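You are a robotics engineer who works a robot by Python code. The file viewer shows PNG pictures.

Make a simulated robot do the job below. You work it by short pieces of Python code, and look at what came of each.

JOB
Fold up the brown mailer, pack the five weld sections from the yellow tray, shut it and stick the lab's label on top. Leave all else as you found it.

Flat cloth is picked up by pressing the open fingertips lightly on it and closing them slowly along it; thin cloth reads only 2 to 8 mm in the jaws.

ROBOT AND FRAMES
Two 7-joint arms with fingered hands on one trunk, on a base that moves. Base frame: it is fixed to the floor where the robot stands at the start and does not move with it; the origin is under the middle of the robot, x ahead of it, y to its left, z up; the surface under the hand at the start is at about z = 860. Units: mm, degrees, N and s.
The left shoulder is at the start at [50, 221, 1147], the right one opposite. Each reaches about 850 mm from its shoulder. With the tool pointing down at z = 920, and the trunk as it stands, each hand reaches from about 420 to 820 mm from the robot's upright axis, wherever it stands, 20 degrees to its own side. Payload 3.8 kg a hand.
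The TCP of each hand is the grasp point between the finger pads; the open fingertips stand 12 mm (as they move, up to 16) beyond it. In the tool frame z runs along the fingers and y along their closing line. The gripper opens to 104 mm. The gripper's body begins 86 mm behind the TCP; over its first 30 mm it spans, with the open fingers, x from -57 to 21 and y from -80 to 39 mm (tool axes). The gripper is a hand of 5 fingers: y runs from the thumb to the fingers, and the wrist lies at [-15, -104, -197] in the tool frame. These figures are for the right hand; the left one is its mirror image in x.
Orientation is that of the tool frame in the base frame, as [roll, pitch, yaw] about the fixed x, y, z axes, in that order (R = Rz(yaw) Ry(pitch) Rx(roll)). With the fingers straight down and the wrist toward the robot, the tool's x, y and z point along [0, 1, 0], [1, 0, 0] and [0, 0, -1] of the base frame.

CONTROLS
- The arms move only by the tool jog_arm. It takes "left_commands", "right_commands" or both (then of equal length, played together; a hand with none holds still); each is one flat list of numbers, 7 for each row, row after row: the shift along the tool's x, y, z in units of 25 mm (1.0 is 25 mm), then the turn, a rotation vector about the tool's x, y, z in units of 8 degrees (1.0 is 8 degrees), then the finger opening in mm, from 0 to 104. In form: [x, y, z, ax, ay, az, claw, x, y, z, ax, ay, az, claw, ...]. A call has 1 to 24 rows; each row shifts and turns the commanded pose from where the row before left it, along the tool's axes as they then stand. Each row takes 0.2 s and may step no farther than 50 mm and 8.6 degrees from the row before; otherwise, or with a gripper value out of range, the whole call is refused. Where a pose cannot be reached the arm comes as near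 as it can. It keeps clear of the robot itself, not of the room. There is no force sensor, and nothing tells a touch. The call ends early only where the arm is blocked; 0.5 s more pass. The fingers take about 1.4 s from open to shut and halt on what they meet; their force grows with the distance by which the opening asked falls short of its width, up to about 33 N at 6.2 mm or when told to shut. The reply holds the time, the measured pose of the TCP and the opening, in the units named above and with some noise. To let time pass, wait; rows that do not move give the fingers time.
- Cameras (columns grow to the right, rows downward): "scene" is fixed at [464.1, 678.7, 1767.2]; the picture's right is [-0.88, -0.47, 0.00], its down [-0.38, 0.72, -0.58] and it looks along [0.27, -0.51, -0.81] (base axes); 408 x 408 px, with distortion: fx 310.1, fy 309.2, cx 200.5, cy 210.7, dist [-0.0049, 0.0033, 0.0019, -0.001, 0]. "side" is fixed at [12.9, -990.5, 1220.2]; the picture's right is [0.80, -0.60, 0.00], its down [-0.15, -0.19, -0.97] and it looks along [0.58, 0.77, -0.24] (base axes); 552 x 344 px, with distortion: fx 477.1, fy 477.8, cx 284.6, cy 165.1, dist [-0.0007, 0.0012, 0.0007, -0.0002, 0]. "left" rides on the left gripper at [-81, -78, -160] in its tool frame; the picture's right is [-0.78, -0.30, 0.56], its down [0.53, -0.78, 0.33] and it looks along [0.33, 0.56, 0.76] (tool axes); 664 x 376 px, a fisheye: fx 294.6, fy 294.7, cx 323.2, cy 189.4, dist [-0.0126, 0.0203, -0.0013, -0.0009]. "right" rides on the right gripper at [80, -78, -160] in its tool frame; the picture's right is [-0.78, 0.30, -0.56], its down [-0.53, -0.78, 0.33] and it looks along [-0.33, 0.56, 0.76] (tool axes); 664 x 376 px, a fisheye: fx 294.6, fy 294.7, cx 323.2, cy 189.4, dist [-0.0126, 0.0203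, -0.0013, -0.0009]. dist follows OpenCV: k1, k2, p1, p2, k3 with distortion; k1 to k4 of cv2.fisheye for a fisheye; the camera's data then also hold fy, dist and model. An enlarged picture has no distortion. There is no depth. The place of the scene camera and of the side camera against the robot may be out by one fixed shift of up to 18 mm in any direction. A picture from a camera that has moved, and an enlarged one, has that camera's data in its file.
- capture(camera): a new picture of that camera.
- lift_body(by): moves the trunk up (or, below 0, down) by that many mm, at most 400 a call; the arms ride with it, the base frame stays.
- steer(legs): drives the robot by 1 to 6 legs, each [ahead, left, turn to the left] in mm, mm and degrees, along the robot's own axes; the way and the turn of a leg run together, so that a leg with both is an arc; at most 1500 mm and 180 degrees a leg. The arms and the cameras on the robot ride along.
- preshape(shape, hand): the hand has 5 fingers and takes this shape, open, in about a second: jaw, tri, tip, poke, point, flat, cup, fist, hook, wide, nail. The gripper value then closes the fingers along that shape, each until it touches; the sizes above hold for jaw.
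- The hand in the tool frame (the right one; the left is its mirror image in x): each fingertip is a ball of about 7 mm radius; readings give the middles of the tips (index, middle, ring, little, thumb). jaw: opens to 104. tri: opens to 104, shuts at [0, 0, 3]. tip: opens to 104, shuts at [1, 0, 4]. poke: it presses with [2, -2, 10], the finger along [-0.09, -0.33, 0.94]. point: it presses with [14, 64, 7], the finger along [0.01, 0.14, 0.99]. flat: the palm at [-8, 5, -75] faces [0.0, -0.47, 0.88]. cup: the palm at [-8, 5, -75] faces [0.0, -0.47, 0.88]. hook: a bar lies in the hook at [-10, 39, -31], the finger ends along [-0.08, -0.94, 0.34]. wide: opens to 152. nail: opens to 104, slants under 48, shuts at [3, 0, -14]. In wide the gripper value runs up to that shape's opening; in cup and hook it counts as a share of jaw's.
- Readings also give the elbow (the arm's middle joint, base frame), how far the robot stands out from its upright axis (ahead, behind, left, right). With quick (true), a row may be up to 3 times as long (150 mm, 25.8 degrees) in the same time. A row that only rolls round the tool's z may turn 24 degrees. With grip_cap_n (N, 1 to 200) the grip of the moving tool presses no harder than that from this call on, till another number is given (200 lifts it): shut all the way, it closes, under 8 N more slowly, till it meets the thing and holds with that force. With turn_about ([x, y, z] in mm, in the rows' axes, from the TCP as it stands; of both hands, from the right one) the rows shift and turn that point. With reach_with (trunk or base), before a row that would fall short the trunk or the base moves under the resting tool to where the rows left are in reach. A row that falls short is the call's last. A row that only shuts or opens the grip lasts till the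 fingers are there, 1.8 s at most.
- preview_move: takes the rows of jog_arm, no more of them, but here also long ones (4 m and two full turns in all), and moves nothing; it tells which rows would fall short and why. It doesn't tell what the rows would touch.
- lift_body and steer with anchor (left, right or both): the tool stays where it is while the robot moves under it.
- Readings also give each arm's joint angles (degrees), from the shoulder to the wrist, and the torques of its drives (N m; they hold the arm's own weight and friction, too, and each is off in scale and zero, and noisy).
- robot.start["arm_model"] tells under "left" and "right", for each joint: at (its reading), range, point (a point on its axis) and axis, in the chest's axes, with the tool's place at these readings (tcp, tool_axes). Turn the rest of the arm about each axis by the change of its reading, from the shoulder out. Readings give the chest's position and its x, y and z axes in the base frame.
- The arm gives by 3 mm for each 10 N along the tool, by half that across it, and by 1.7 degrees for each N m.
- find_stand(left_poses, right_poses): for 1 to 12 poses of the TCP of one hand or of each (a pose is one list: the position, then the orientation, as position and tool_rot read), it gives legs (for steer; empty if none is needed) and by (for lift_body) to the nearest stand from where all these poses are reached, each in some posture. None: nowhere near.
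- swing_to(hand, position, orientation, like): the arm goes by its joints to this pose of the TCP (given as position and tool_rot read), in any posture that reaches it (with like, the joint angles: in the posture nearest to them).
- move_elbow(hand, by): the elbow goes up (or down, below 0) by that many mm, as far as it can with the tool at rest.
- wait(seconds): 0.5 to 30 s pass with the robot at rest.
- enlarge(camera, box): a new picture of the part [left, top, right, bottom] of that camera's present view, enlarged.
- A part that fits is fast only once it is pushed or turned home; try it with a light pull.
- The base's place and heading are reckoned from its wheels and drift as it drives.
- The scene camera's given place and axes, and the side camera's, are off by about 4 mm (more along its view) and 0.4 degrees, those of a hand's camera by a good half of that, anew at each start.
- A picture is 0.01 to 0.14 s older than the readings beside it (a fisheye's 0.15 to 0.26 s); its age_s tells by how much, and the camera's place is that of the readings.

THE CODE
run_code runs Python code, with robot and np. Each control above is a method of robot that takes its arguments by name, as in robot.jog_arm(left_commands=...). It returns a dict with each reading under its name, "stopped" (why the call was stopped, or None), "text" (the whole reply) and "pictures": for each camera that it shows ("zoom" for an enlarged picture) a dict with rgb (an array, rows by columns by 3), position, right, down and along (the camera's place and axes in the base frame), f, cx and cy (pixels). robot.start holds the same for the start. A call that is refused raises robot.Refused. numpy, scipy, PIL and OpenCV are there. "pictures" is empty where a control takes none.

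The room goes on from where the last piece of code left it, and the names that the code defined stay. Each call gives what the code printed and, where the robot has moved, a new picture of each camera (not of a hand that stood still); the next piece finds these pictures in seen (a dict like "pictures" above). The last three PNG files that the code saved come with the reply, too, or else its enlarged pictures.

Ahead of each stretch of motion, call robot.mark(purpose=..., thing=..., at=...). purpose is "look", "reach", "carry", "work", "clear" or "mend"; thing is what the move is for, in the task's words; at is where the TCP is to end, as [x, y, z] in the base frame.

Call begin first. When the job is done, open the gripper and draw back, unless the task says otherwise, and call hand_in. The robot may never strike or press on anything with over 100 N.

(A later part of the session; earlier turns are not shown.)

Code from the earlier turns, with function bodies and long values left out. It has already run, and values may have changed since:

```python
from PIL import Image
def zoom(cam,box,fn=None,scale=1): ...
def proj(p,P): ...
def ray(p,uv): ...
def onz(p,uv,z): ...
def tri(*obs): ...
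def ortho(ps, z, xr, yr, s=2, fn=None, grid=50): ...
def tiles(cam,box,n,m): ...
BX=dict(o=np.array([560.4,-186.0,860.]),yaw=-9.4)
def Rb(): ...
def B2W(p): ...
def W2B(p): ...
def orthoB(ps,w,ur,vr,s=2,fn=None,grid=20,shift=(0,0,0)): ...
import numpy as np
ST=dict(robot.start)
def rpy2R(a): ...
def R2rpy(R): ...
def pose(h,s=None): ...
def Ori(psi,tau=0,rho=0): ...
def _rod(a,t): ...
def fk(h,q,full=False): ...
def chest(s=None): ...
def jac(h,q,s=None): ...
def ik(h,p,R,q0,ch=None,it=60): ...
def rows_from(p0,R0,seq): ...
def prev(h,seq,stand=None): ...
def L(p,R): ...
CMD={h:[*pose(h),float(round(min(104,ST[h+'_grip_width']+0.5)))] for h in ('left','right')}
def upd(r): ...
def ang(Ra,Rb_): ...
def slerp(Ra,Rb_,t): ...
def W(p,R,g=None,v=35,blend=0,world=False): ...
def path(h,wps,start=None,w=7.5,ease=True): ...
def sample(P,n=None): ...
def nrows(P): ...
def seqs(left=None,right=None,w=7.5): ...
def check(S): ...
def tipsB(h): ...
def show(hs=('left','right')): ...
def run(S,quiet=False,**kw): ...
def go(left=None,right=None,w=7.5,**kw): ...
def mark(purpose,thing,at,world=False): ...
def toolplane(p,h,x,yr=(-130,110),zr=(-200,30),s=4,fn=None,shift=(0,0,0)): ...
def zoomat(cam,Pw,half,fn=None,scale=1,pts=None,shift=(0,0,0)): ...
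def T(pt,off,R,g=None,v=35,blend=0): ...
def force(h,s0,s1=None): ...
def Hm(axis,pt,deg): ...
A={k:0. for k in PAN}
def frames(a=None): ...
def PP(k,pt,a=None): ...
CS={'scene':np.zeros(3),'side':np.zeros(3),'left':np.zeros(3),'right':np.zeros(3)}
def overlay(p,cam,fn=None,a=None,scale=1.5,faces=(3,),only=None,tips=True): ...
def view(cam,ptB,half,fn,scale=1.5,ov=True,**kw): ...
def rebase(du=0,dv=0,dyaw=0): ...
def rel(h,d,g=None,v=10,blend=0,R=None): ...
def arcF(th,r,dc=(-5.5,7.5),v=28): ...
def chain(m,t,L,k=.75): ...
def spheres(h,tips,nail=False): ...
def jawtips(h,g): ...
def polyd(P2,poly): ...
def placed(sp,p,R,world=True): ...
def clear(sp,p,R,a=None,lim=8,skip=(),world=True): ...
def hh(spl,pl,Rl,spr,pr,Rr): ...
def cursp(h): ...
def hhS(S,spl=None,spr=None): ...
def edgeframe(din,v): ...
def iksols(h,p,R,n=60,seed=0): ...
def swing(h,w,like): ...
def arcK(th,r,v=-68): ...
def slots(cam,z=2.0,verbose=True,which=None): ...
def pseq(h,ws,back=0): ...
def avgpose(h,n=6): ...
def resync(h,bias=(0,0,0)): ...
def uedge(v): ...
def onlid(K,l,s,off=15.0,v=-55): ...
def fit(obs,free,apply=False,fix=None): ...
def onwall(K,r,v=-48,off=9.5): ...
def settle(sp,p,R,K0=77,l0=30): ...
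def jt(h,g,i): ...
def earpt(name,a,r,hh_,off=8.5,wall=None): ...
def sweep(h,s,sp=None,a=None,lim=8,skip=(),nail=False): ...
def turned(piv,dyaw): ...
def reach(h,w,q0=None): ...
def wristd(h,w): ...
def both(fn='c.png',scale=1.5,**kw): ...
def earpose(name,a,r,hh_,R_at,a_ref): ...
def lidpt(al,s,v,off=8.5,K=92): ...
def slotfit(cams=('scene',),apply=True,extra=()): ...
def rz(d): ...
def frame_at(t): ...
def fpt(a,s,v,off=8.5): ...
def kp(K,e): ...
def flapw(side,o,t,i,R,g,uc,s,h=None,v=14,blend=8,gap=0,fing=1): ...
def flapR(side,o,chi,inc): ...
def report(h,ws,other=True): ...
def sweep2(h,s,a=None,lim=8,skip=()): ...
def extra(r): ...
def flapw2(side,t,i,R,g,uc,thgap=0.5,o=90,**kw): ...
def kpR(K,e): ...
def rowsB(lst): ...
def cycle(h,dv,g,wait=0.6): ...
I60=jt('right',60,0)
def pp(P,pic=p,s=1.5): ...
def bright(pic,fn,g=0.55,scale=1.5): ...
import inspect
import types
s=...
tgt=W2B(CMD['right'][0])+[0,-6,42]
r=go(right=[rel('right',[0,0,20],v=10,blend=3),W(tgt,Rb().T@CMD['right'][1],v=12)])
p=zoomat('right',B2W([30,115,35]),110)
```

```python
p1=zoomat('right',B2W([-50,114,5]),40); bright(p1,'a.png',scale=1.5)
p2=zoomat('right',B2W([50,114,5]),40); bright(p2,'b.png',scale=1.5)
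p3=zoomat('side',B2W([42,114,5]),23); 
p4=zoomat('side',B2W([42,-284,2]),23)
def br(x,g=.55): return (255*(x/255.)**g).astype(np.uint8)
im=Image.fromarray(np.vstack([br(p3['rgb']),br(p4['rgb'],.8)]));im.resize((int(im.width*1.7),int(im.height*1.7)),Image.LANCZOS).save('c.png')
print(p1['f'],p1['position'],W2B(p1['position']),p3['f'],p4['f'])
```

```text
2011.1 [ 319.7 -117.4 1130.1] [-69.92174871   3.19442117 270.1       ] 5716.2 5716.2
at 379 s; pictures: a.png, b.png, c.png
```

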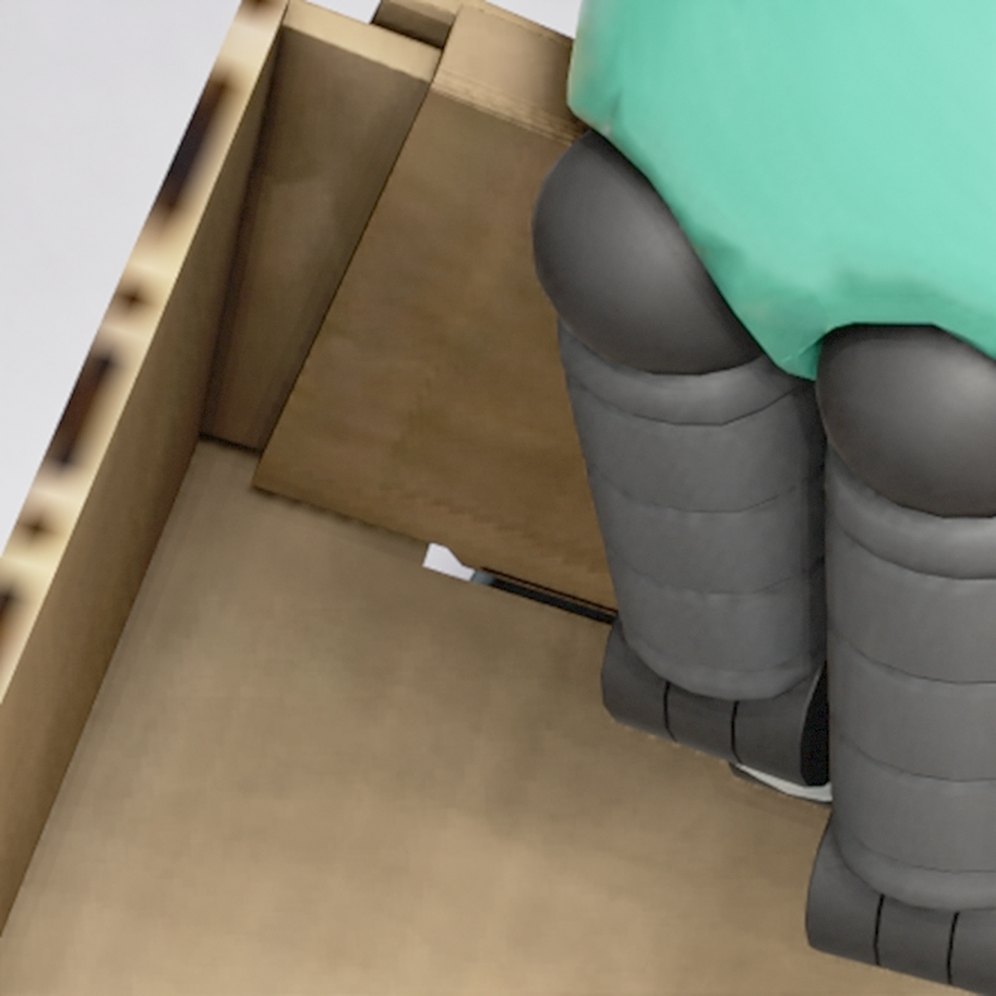

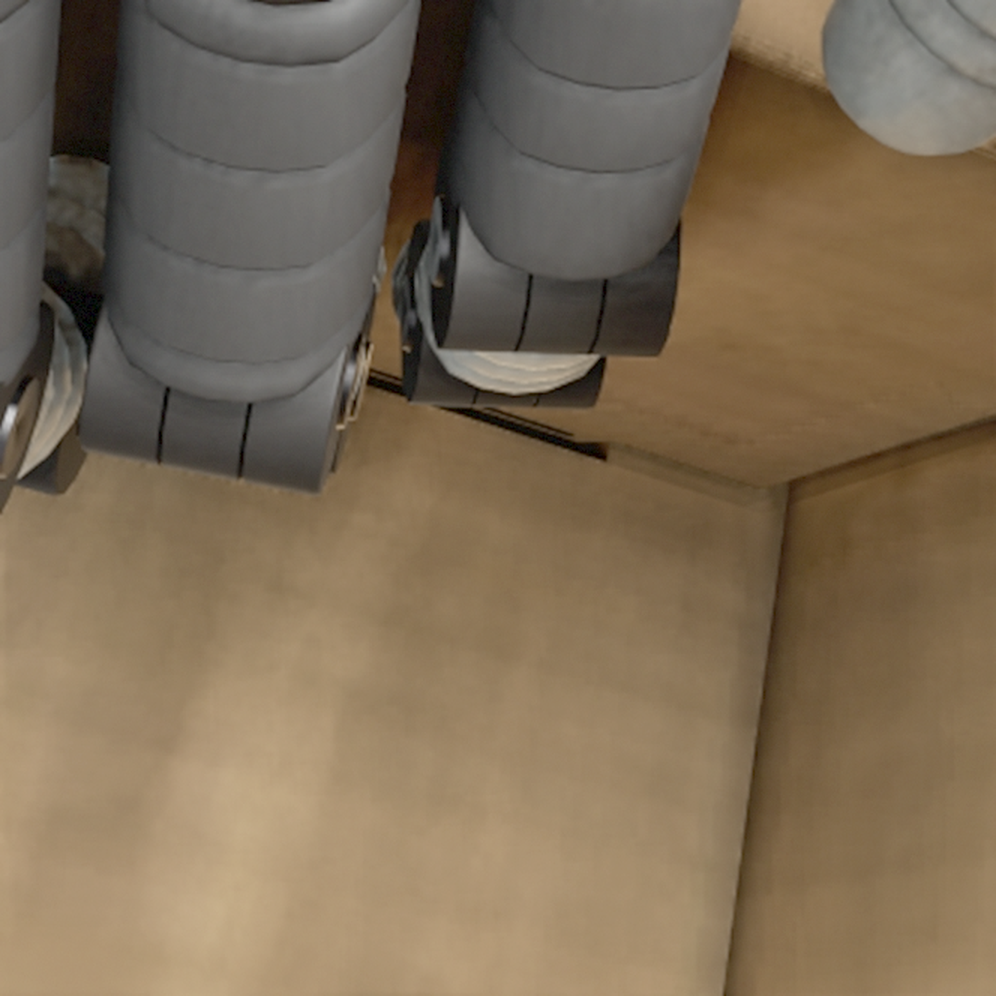

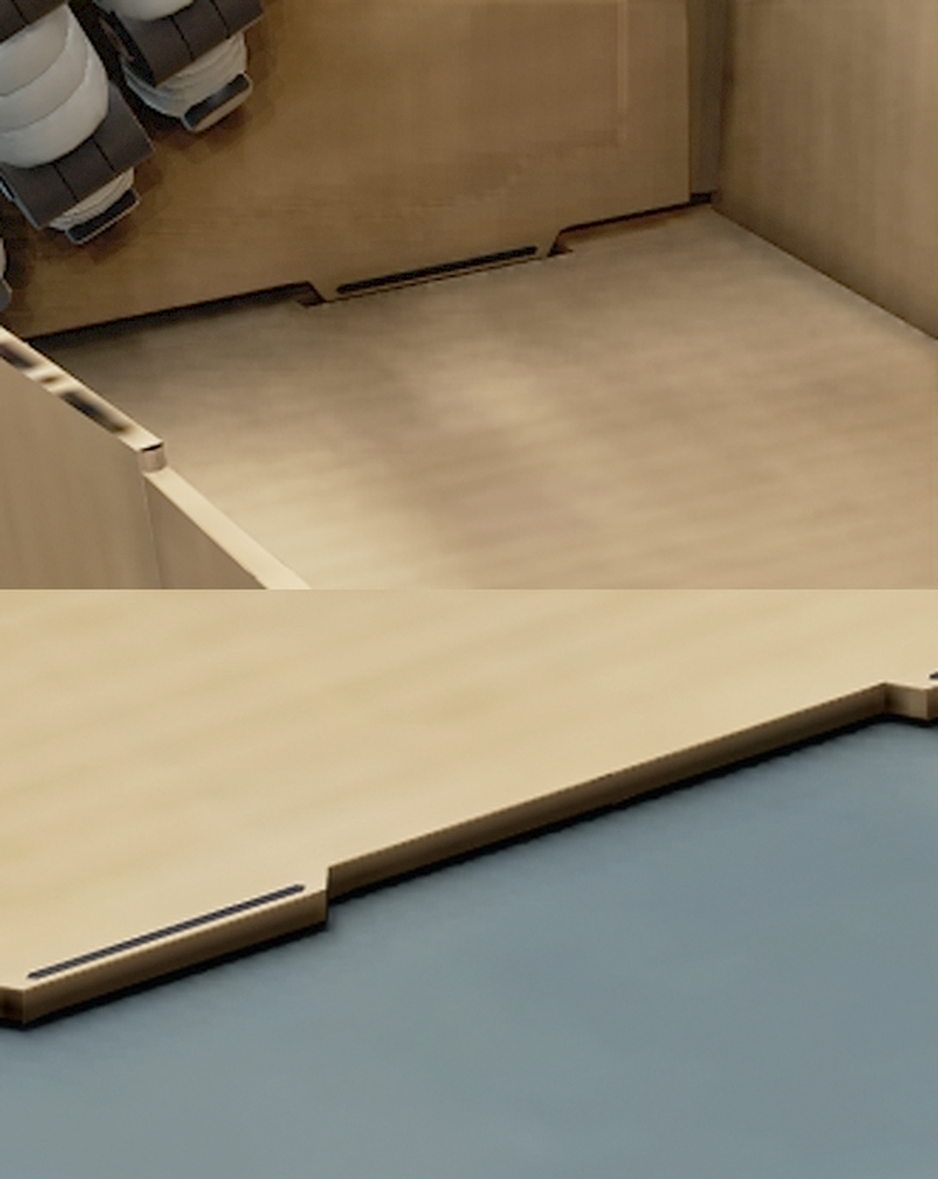

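```python
p1=zoomat('left',B2W([-76,120,79]),32); bright(p1,'a.png',scale=1.5)
p2=zoomat('right',B2W([-74,120,79]),28); bright(p2,'b.png',scale=1.5)
p3=zoomat('side',B2W([74,120,79]),16); 
p4=zoomat('scene',B2W([70,120,79]),12)
im=Image.new('RGB',(1000,1000));im.paste(Image.fromarray(br(p3['rgb'])).resize((802,500),Image.LANCZOS),(0,0));im.paste(Image.fromarray(br(p4['rgb'])).resize((500,500),Image.LANCZOS),(0,500));im.save('c.png')
print(p1['f'],W2B(p1['position']),p2['f'],p3['f'],p4['f'])
```

```text
2477.0 [-150.7942088  211.6071012  130.8      ] 2477.0 7325.3 4713.4
at 379 s; pictures: a.png, b.png, c.png
```

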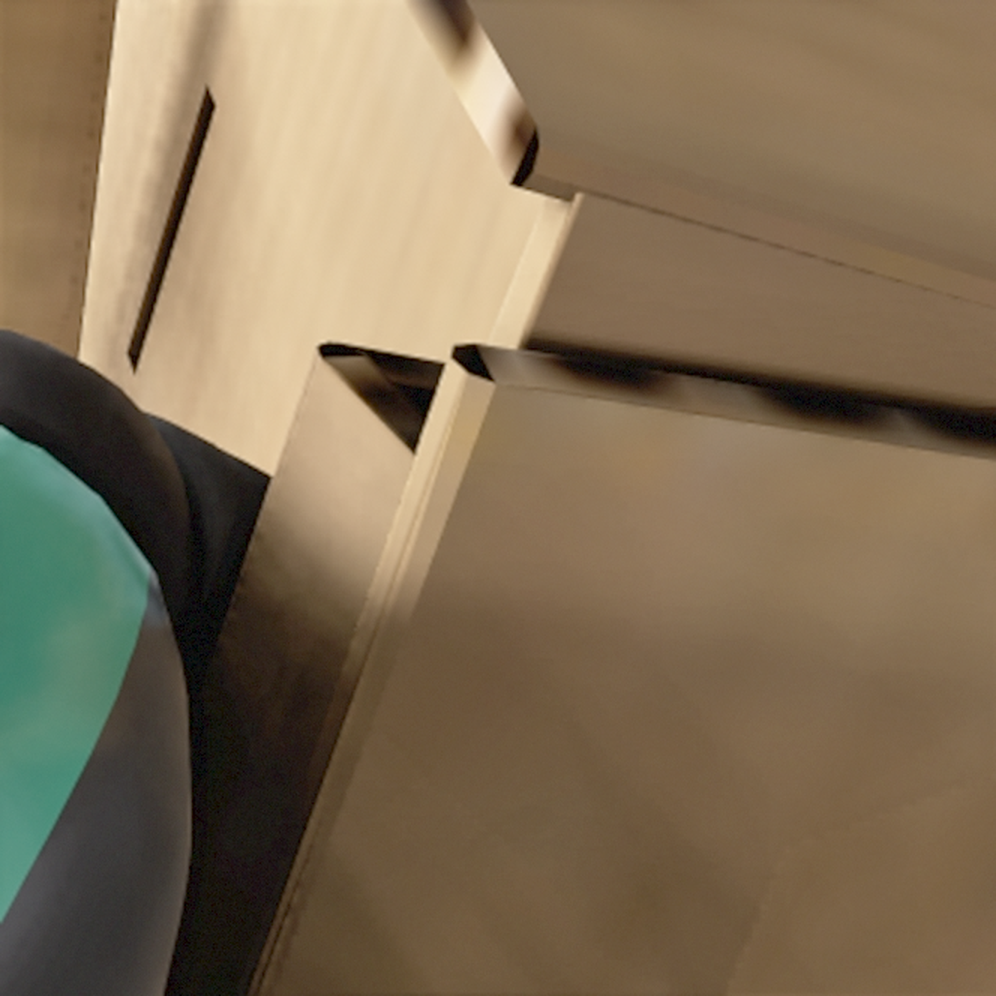

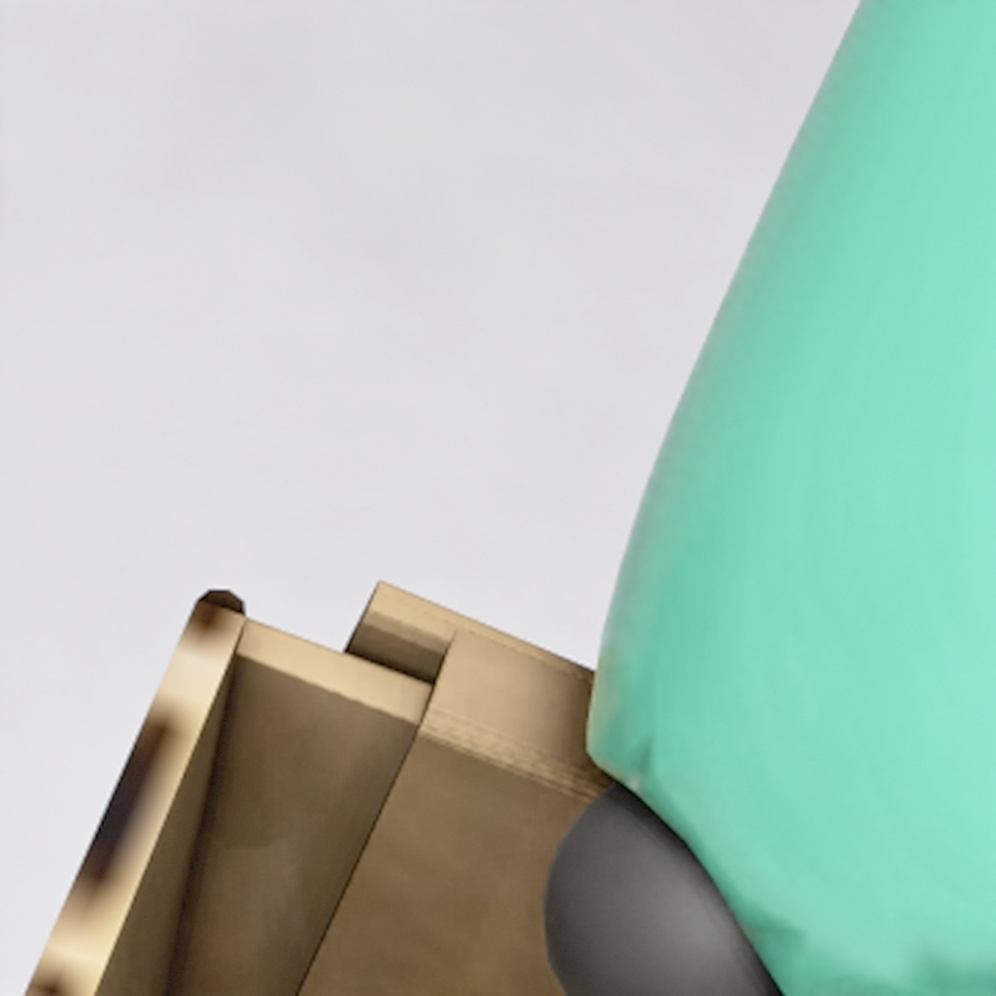

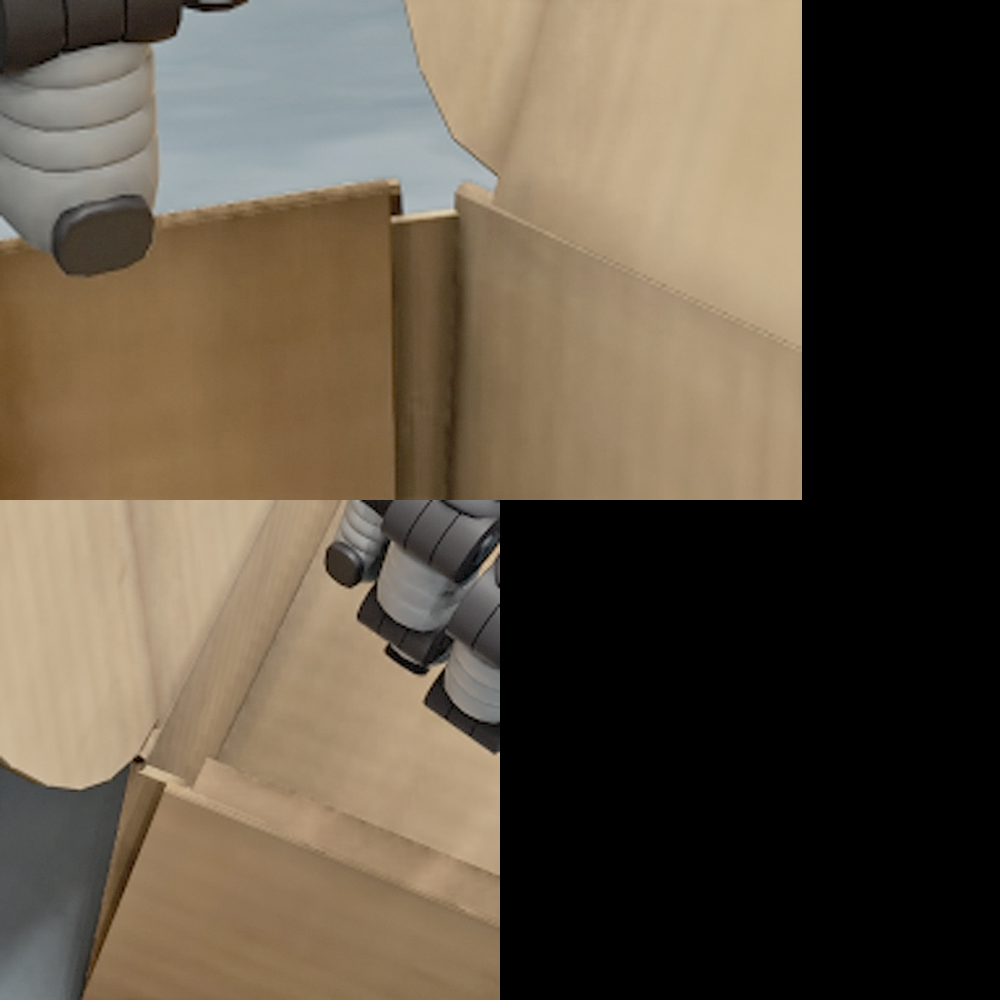

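```python
def hitB(p,uv,s,axis,val):
    o=W2B(p['position']);d=Rb().T@np.array(ray(p,(np.array(uv,float)/s-.5))).ravel()[-3:]
    return o+d*(val-o[axis])/d[axis]
a=hitB(p1,(322,355),1.5,0,-76.5);b=hitB(p1,(415,450),1.5,0,-76.5);print(a,b,np.degrees(np.arctan2(a[2]-b[2],b[1]-a[1])))
print('rod inner',hitB(p1,(338,350),1.5,0,-76.5),'rod outer',hitB(p1,(473,362),1.5,0,-80.5))
print('outer wall edge',hitB(p1,(497,380),1.5,1,125.3),hitB(p1,(995,458),1.5,1,125.3),hitB(p1,(265,995),1.5,1,125.3))
print('ear top',hitB(p1,(582,195),1.5,1,122),hitB(p1,(525,345),1.5,1,122),'ear hinge',hitB(p1,(582,195),1.5,1,122),hitB(p1,(995,308),1.5,1,122))
```

```text
[-76.5        113.59318733  84.56014829] [-76.5        118.00825071  82.17229381] 28.406412396964818
rod inner [-76.5        113.17261673  83.88479602] rod outer [-80.5        117.95608661  81.51034666]
outer wall edge [-85.47649904 125.3         84.36989502] [-85.51909966 125.3         66.18612867] [-56.66623    125.3         82.59913401]
ear top [-90.51575351 122.          82.57458507] [-84.5272319  122.          82.20383433] ear hinge [-90.51575351 122.          82.57458507] [-89.17083713 122.          66.82487809]
at 379 s; pictures: none, as the robot has not moved
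```

```python
p=W2B(CMD['left'][0])+[0,-3,0];R=Rb().T@CMD['left'][1]
mark('work','left side wall of the mailer',p)
r=run({'left':rowsB([(p,R,24)])});extra(r)
r=upd(robot.wait(seconds=0.6));show(['left'])
p1=zoomat('right',B2W([-50,114,5]),40); bright(p1,'a.png',scale=1.5)
p2=zoomat('left',B2W([-76,120,79]),32); bright(p2,'b.png',scale=1.5)
p3=zoomat('side',B2W([42,114,5]),23); bright(p3,'c.png',scale=1.7)
```

```text
t 380.1
left tcpB [-10.4 123.3  22.9] err [ 1.7 -0.7 -1.1] rot 0.5 g 24.2 q [80, 43, -78, 85, -84, 47, 113]
   tips [[-14.8, 104.1, 17.2], [-0.1, 103.6, 24.6], [14.3, 102.3, 34.5], [20.3, 99.5, 52.3], [-8.5, 141.4, 21.1]]
left tcpB [-10.4 123.8  22.9] err [ 1.7 -0.2 -1.1] rot 0.5 g 25.4 q [80, 43, -78, 85, -84, 47, 113]
   tips [[-14.8, 104.6, 17.2], [-0.0, 104.1, 24.6], [14.3, 102.8, 34.5], [20.3, 100.0, 52.3], [-8.4, 143.1, 20.0]]
at 381 s; pictures: scene, left, side, a.png, b.png, c.png
```

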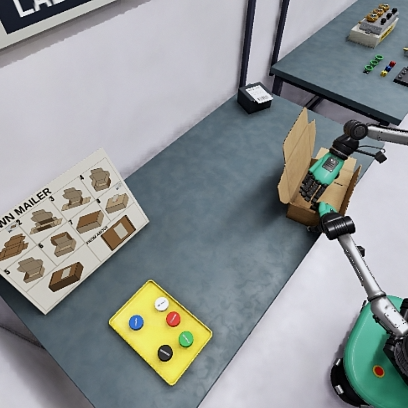

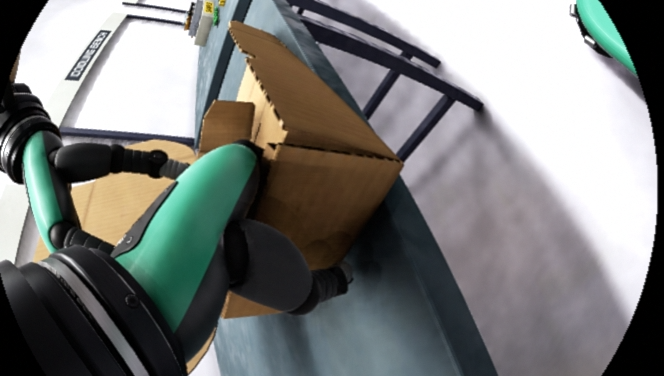

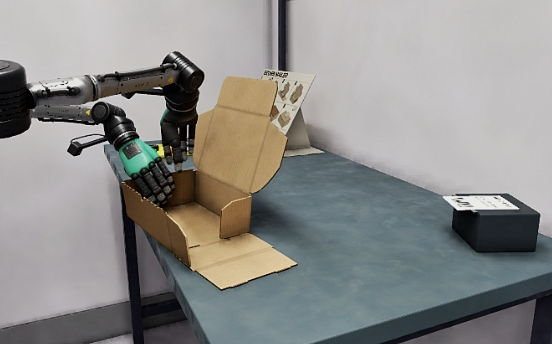

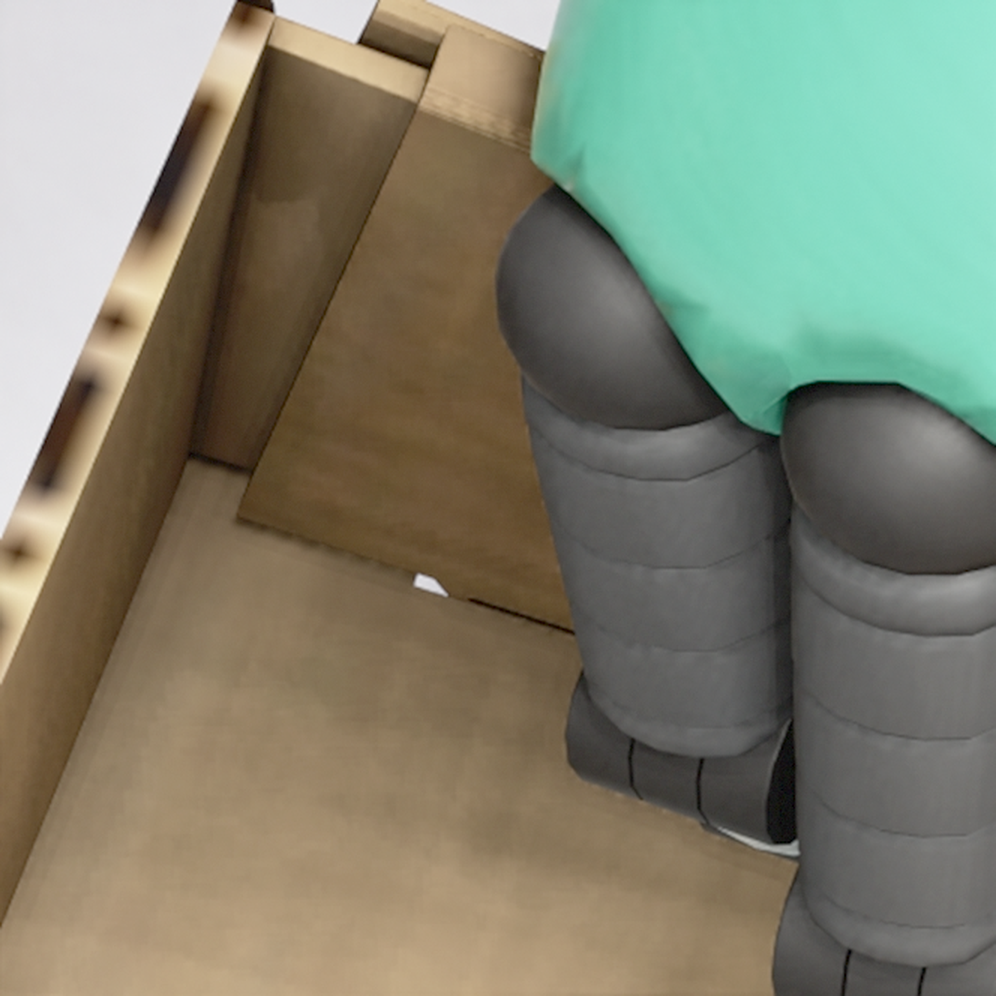

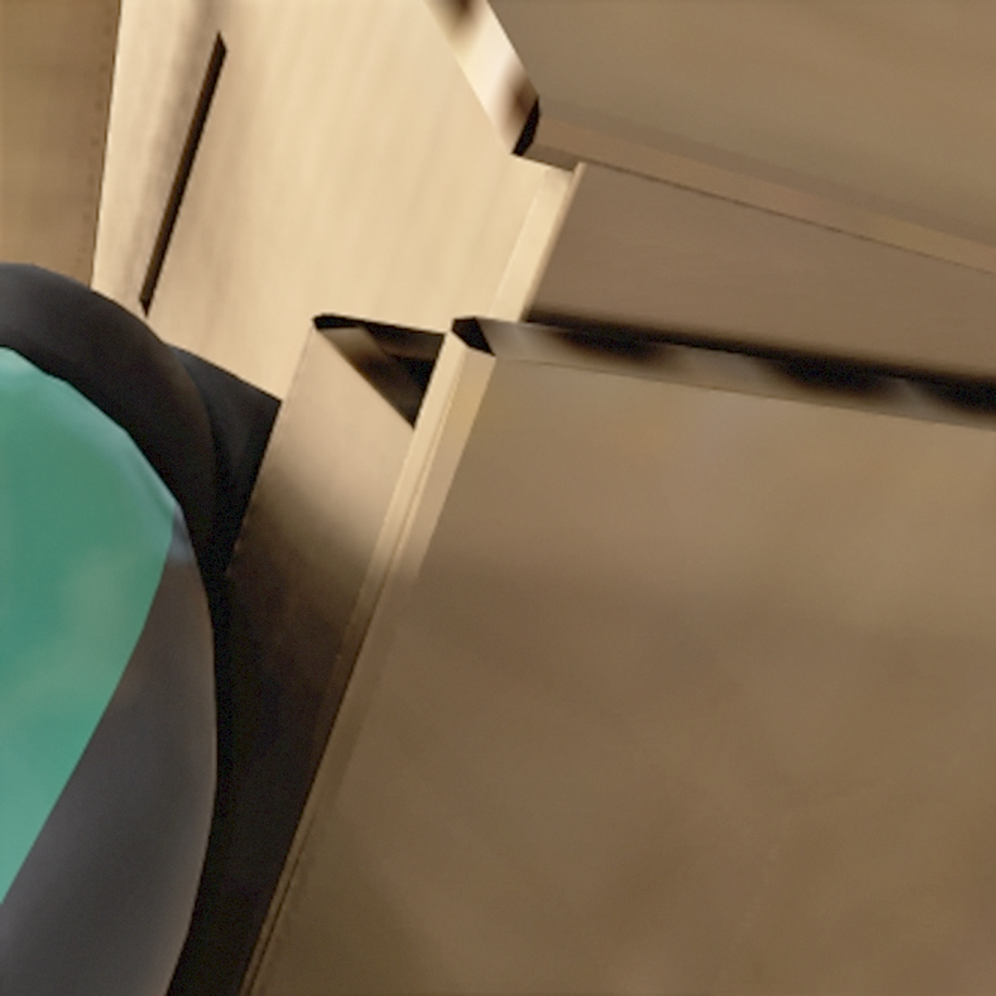

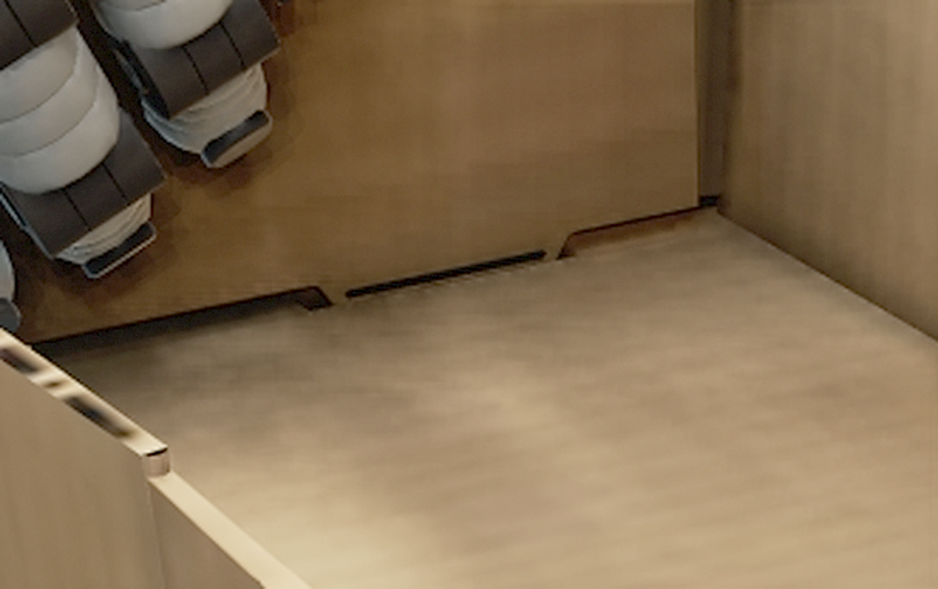

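```python
print('inner wall corner',hitB(p1,(237,517),1.5,2,5.6),'slot corner',hitB(p1,(414,588),1.5,2,3),'strip corner',hitB(p1,(425,95),1.5,2,83.4))
Rp=Ori(84,0,-2)
ws=[T([22,119,95],I60,Rp,60,v=14,blend=3),T([22,118.5,89.5],I60,Rp,60,v=5),T([22,114.5,78],I60,Rp,60,v=4)]
S=seqs(right=ws);print(hhS(S));check(S)
if hhS(S)[0]>-1:
    mark('work','left side wall of the mailer',W2B(ws[-1]['p']))
    r=run(S);extra(r);show(['left'])
    p1=zoomat('right',B2W([-50,114,5]),40); bright(p1,'a.png',scale=1.2)
    p2=zoomat('left',B2W([-76,120,79]),32); bright(p2,'b.png',scale=1.5)
    p3=zoomat('side',B2W([42,114,5]),23); bright(p3,'c.png',scale=1.7)
```

```text
inner wall corner [-70.23625835 101.31876682   5.6       ] slot corner [-55.66576154 103.13928469   3.        ] strip corner [-73.21871698 102.57678705  83.4       ]
(10.9, 'lit3', 'idx3', 6)
right 7 rows: every row is in reach
t 382.7
right tcpB [23.4 80.2 92.4] err [-0.6  3.1 10.8] rot 1.8 g 60.8 q [95, -4, -77, 23, 110, -71, -64]
   tips [[21.3, 119.2, 89.6], [38.4, 116.2, 90.4], [55.0, 113.5, 95.0], [69.7, 115.3, 106.6], [19.8, 42.3, 88.4]]
left tcpB [-12.7 122.9  23.6] err [-0.6 -1.  -0.4] rot 0.3 g 25.4 q [80, 43, -78, 85, -84, 47, 112]
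   tips [[-17.1, 103.8, 17.8], [-2.4, 103.2, 25.4], [11.9, 101.9, 35.3], [17.8, 99.1, 53.1], [-10.6, 142.2, 20.7]]
at 383 s; pictures: scene, right, side, a.png, b.png, c.png
```

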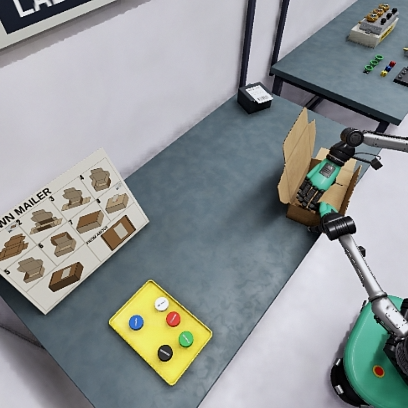

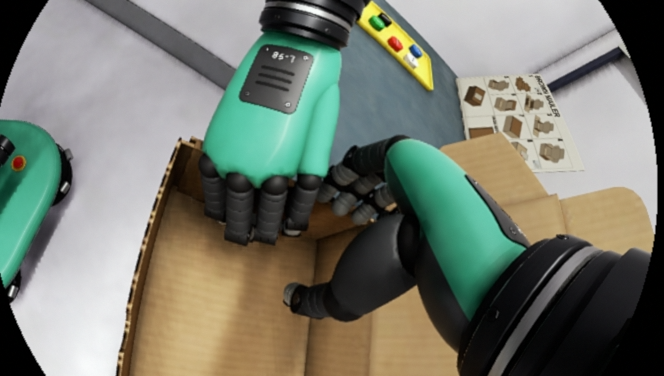

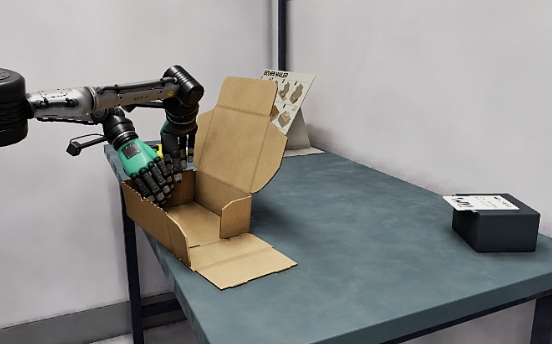

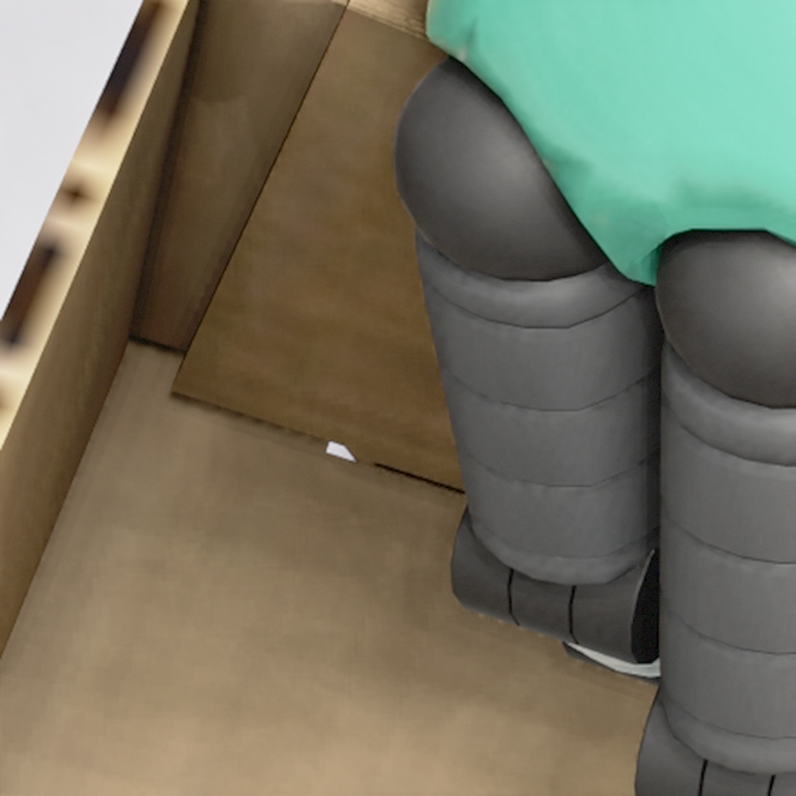

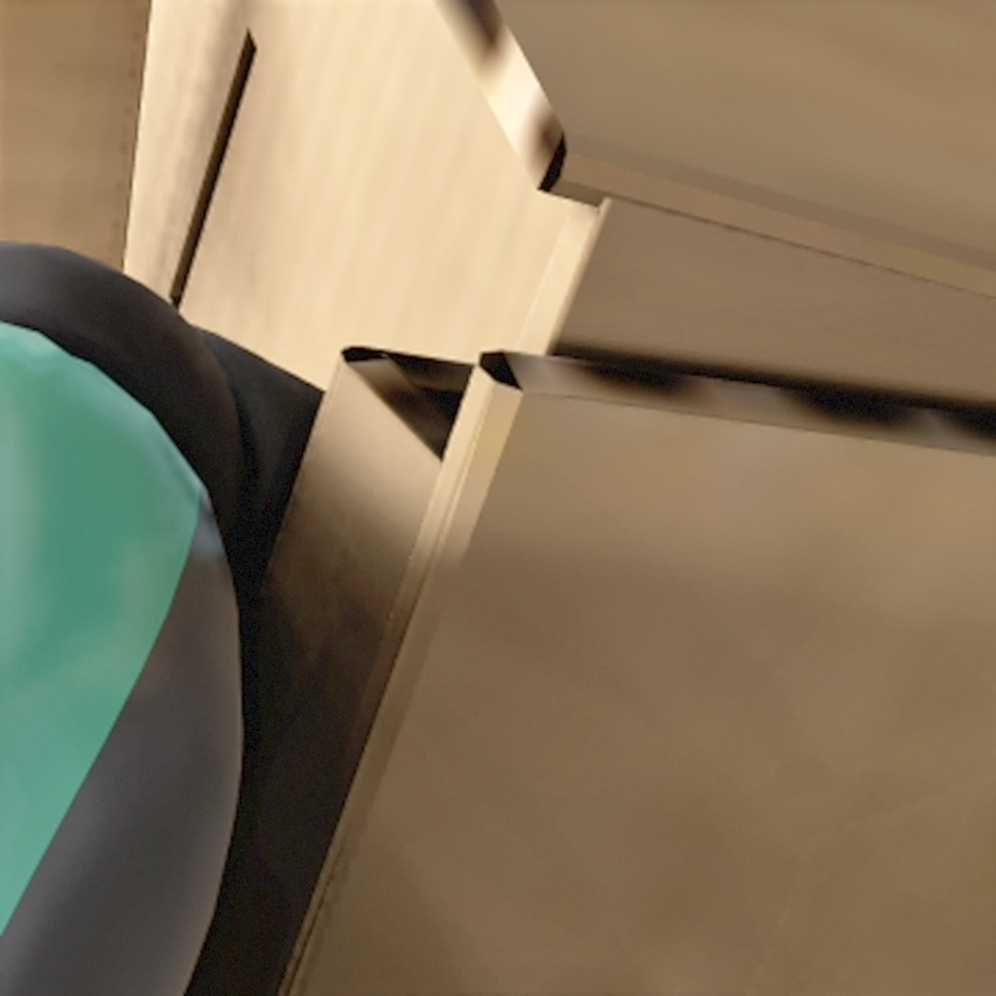

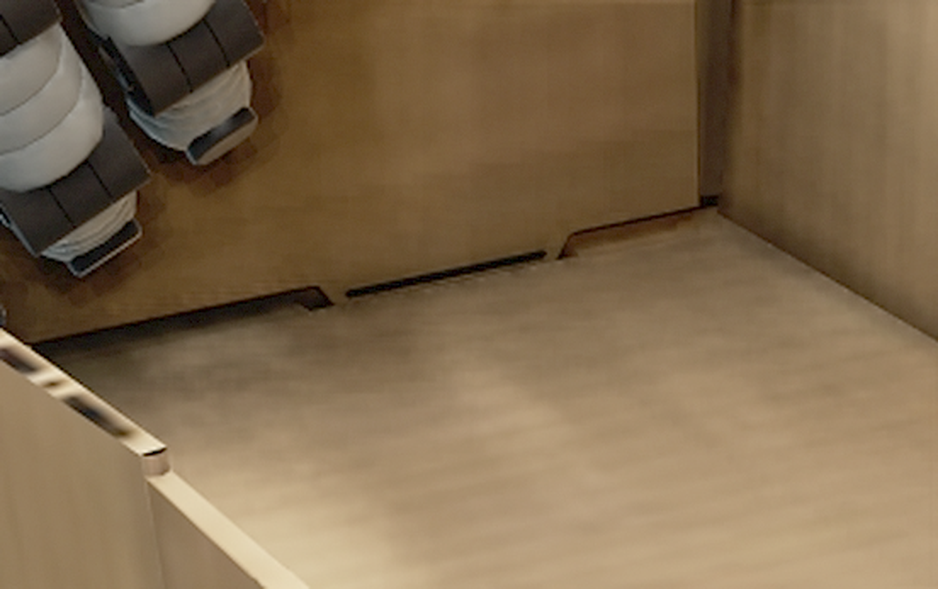

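```python
A.update(tL=62,iL=118,F=85,K=86)
ps=view('scene',[0,30,40],55,'a.png',scale=2.4,faces=(3,),only=['base','F','K','oL','tL','iL','oR','iR','eKR'])
pd=view('side',[0,-20,30],110,'b.png',scale=2.0,faces=(3,),only=['base','F','K','oL','tL','iL','oR','iR','eKR'])
pr=view('right',[0,100,40],150,'c.png',scale=1.6,faces=(3,),only=['base','F','K','oL','tL','iL'])
print(CS)
```

```text
{'scene': array([-3.69937639, -1.1556935 ,  0.        ]), 'side': array([-2.79557263,  2.72194982,  2.7       ]), 'left': array([0., 0., 0.]), 'right': array([0., 0., 0.])}
at 383 s; pictures: a.png, b.png, c.png
```

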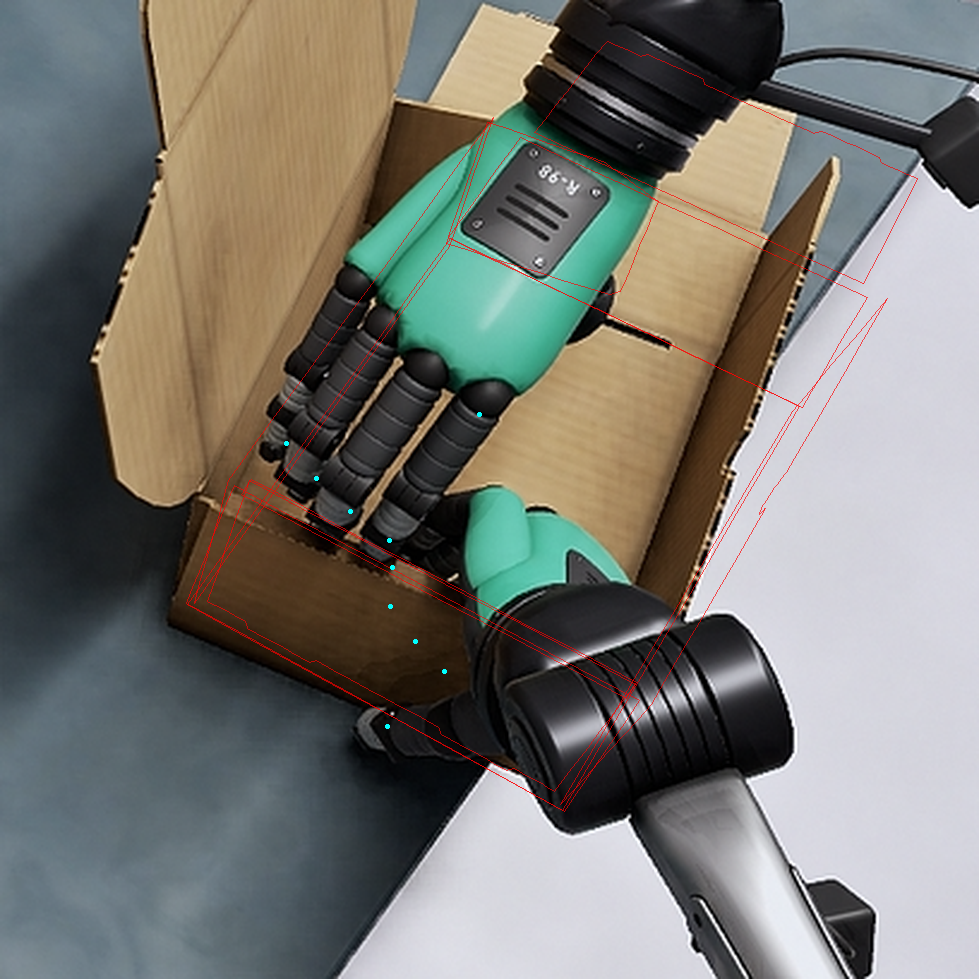

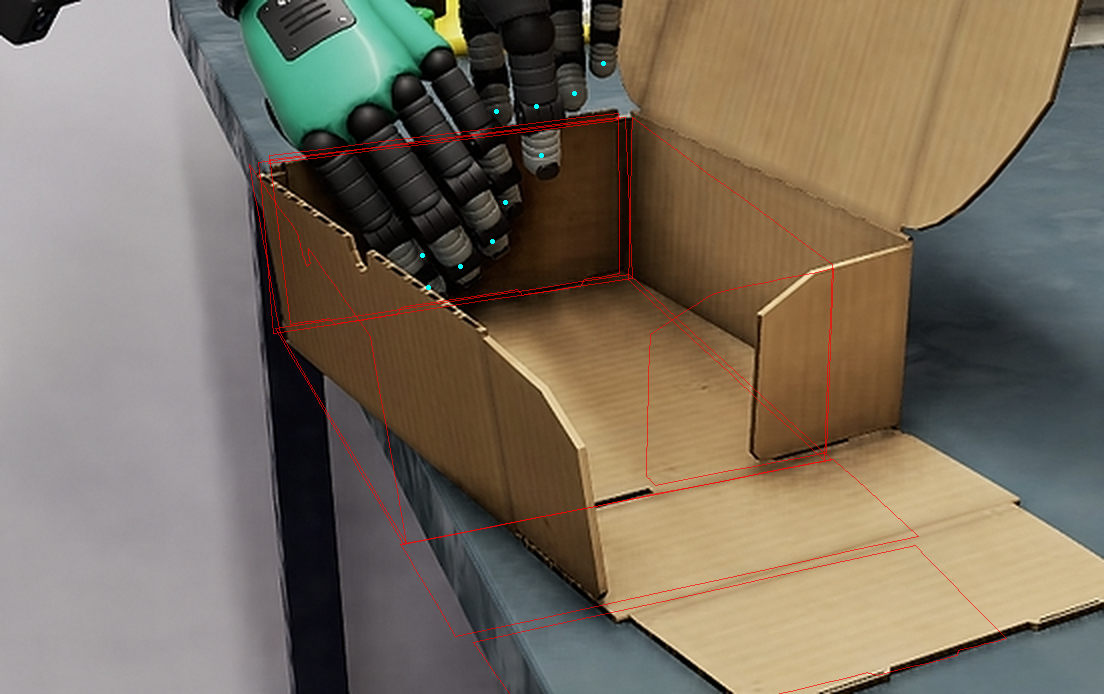

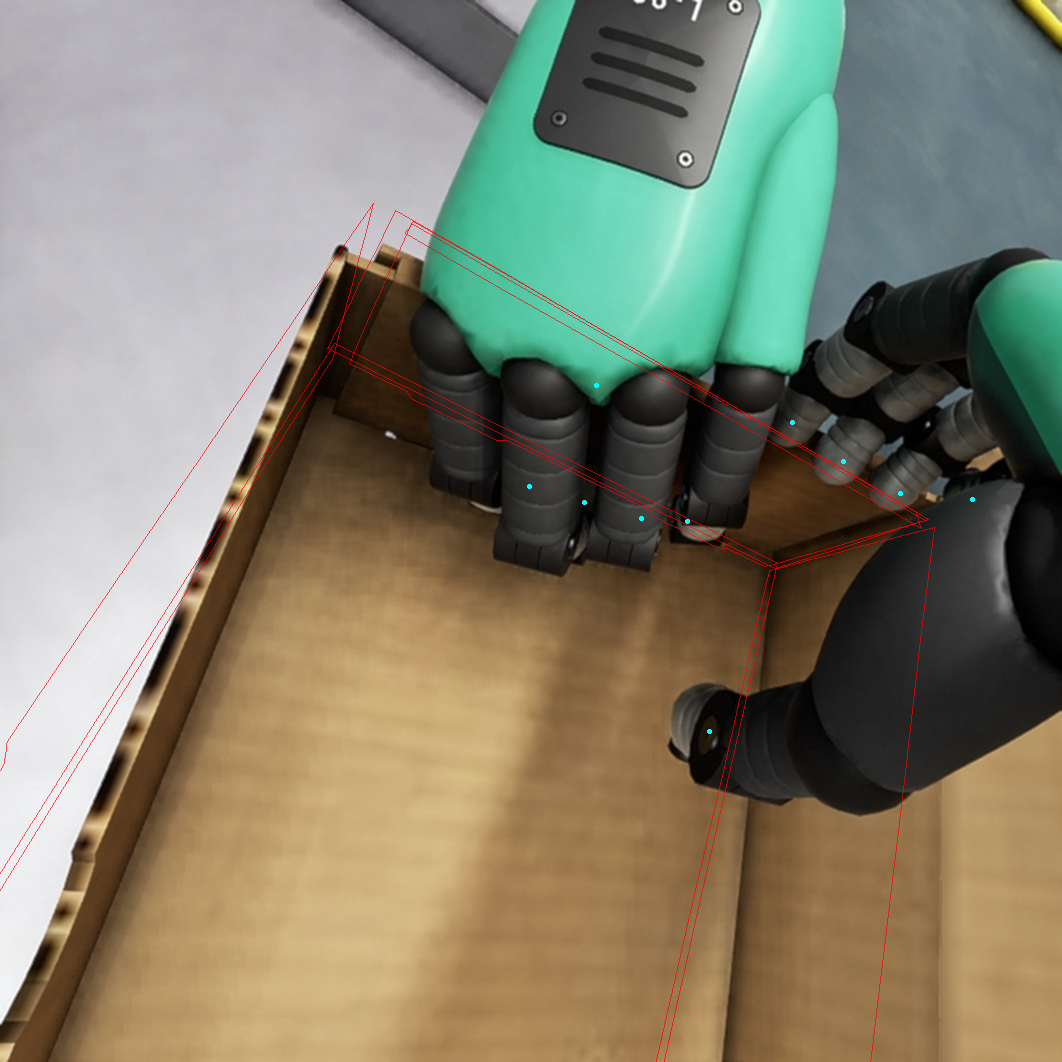

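```python
obs=[(pd,'side',(1018,498),2.0,'base',(80.5,-201.2,3)),(pd,'side',(615,617),2.0,'base',(-80.5,-201.2,3)),(pd,'side',(898,430),2.0,'base',(80.5,-123.8,3)),
(pd,'side',(1033,626),2.0,'base',(28,-287.6,3)),(pd,'side',(888,672),2.0,'base',(-28,-287.6,3)),(pd,'side',(630,276),2.0,'base',(78,119,3)),
(ps,'scene',(765,235),2.4,'base',(-80.5,-201.2,3)),(ps,'scene',(483,6),2.4,'base',(73.7,-284.6,3)),(ps,'scene',(168,622),2.4,'base',(80.5,125.3,1)),
(pr,'right',(385,437),1.6,'base',(-58,114.3,3))]
fit(obs,['du','dv','dyaw'],apply=True)
obs2=[(pd,'side',(910,243),2.0,'K',(154.5,-122,0)),(pd,'side',(758,316),2.0,'eKR',(139.5,-195,1.5)),(pd,'side',(755,455),2.0,'eKR',(84,-194,1.5)),(pd,'side',(582,447),2.0,'eFR',(-139.5,-195,1.5)),(pd,'side',(487,335),2.0,'F',(-155,-120.5,1.5)),(pd,'side',(362,268),2.0,'F',(-146.5,0,1.5)),
(ps,'scene',(835,160),2.4,'eFR',(-139.5,-195,1.5)),(pr,'right',(340,250),1.6,'F',(-157,120.5,1.5))]
fit(obs2,['F','K','eKR','eFR'],apply=True)
on=['base','F','K','oL','tL','iL','oR','iR','eKR','eFR','lid','tuck','dL','dR']
overlay(ps,'scene','a.png',scale=2.4,only=on);overlay(pd,'side','b.png',scale=2.0,only=on);overlay(pr,'right','c.png',scale=1.6,only=on)
show();print([round(uedge(v)) for v in(124,0,-124,-200,-285)])
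```

```text
{'du': 18.4, 'dv': 0.0, 'dyaw': 8.1} res px [1, -1, -6, 0, 7, 1, 4, -1, 0, 3, -5, -4, 4, 1, -2, 0, 3, 4, 4, 1]
{'o': array([ 406.39764194, -134.55967672,  860.        ]), 'yaw': np.float64(-1.0242291429117785)}
{'F': 84.7, 'K': 84.8, 'eKR': 78.7, 'eFR': -0.3} res px [6, 4, 0, -1, -2, 6, -4, -1, -6, 1, -1, 1, -3, -4, 4, 0]
left tcpB [-13.5 126.   23.6] err [-0.7 -0.9 -0.4] rot 0.3 g 25.4 q [80, 43, -78, 85, -84, 47, 112]
   tips [[-20.5, 107.7, 17.8], [-6.0, 105.1, 25.4], [8.0, 101.8, 35.3], [13.4, 98.2, 53.1], [-8.7, 144.9, 20.7]]
right tcpB [16.2 78.7 92.4] err [-0.2  3.1 10.8] rot 1.8 g 60.8 q [95, -4, -77, 23, 110, -71, -64]
   tips [[19.7, 117.6, 89.6], [36.2, 112.2, 90.4], [52.3, 107.2, 95.0], [67.1, 107.0, 106.6], [7.4, 41.7, 88.4]]
[-51, -75, -98, -112, -128]
at 383 s; pictures: a.png, b.png, c.png
```

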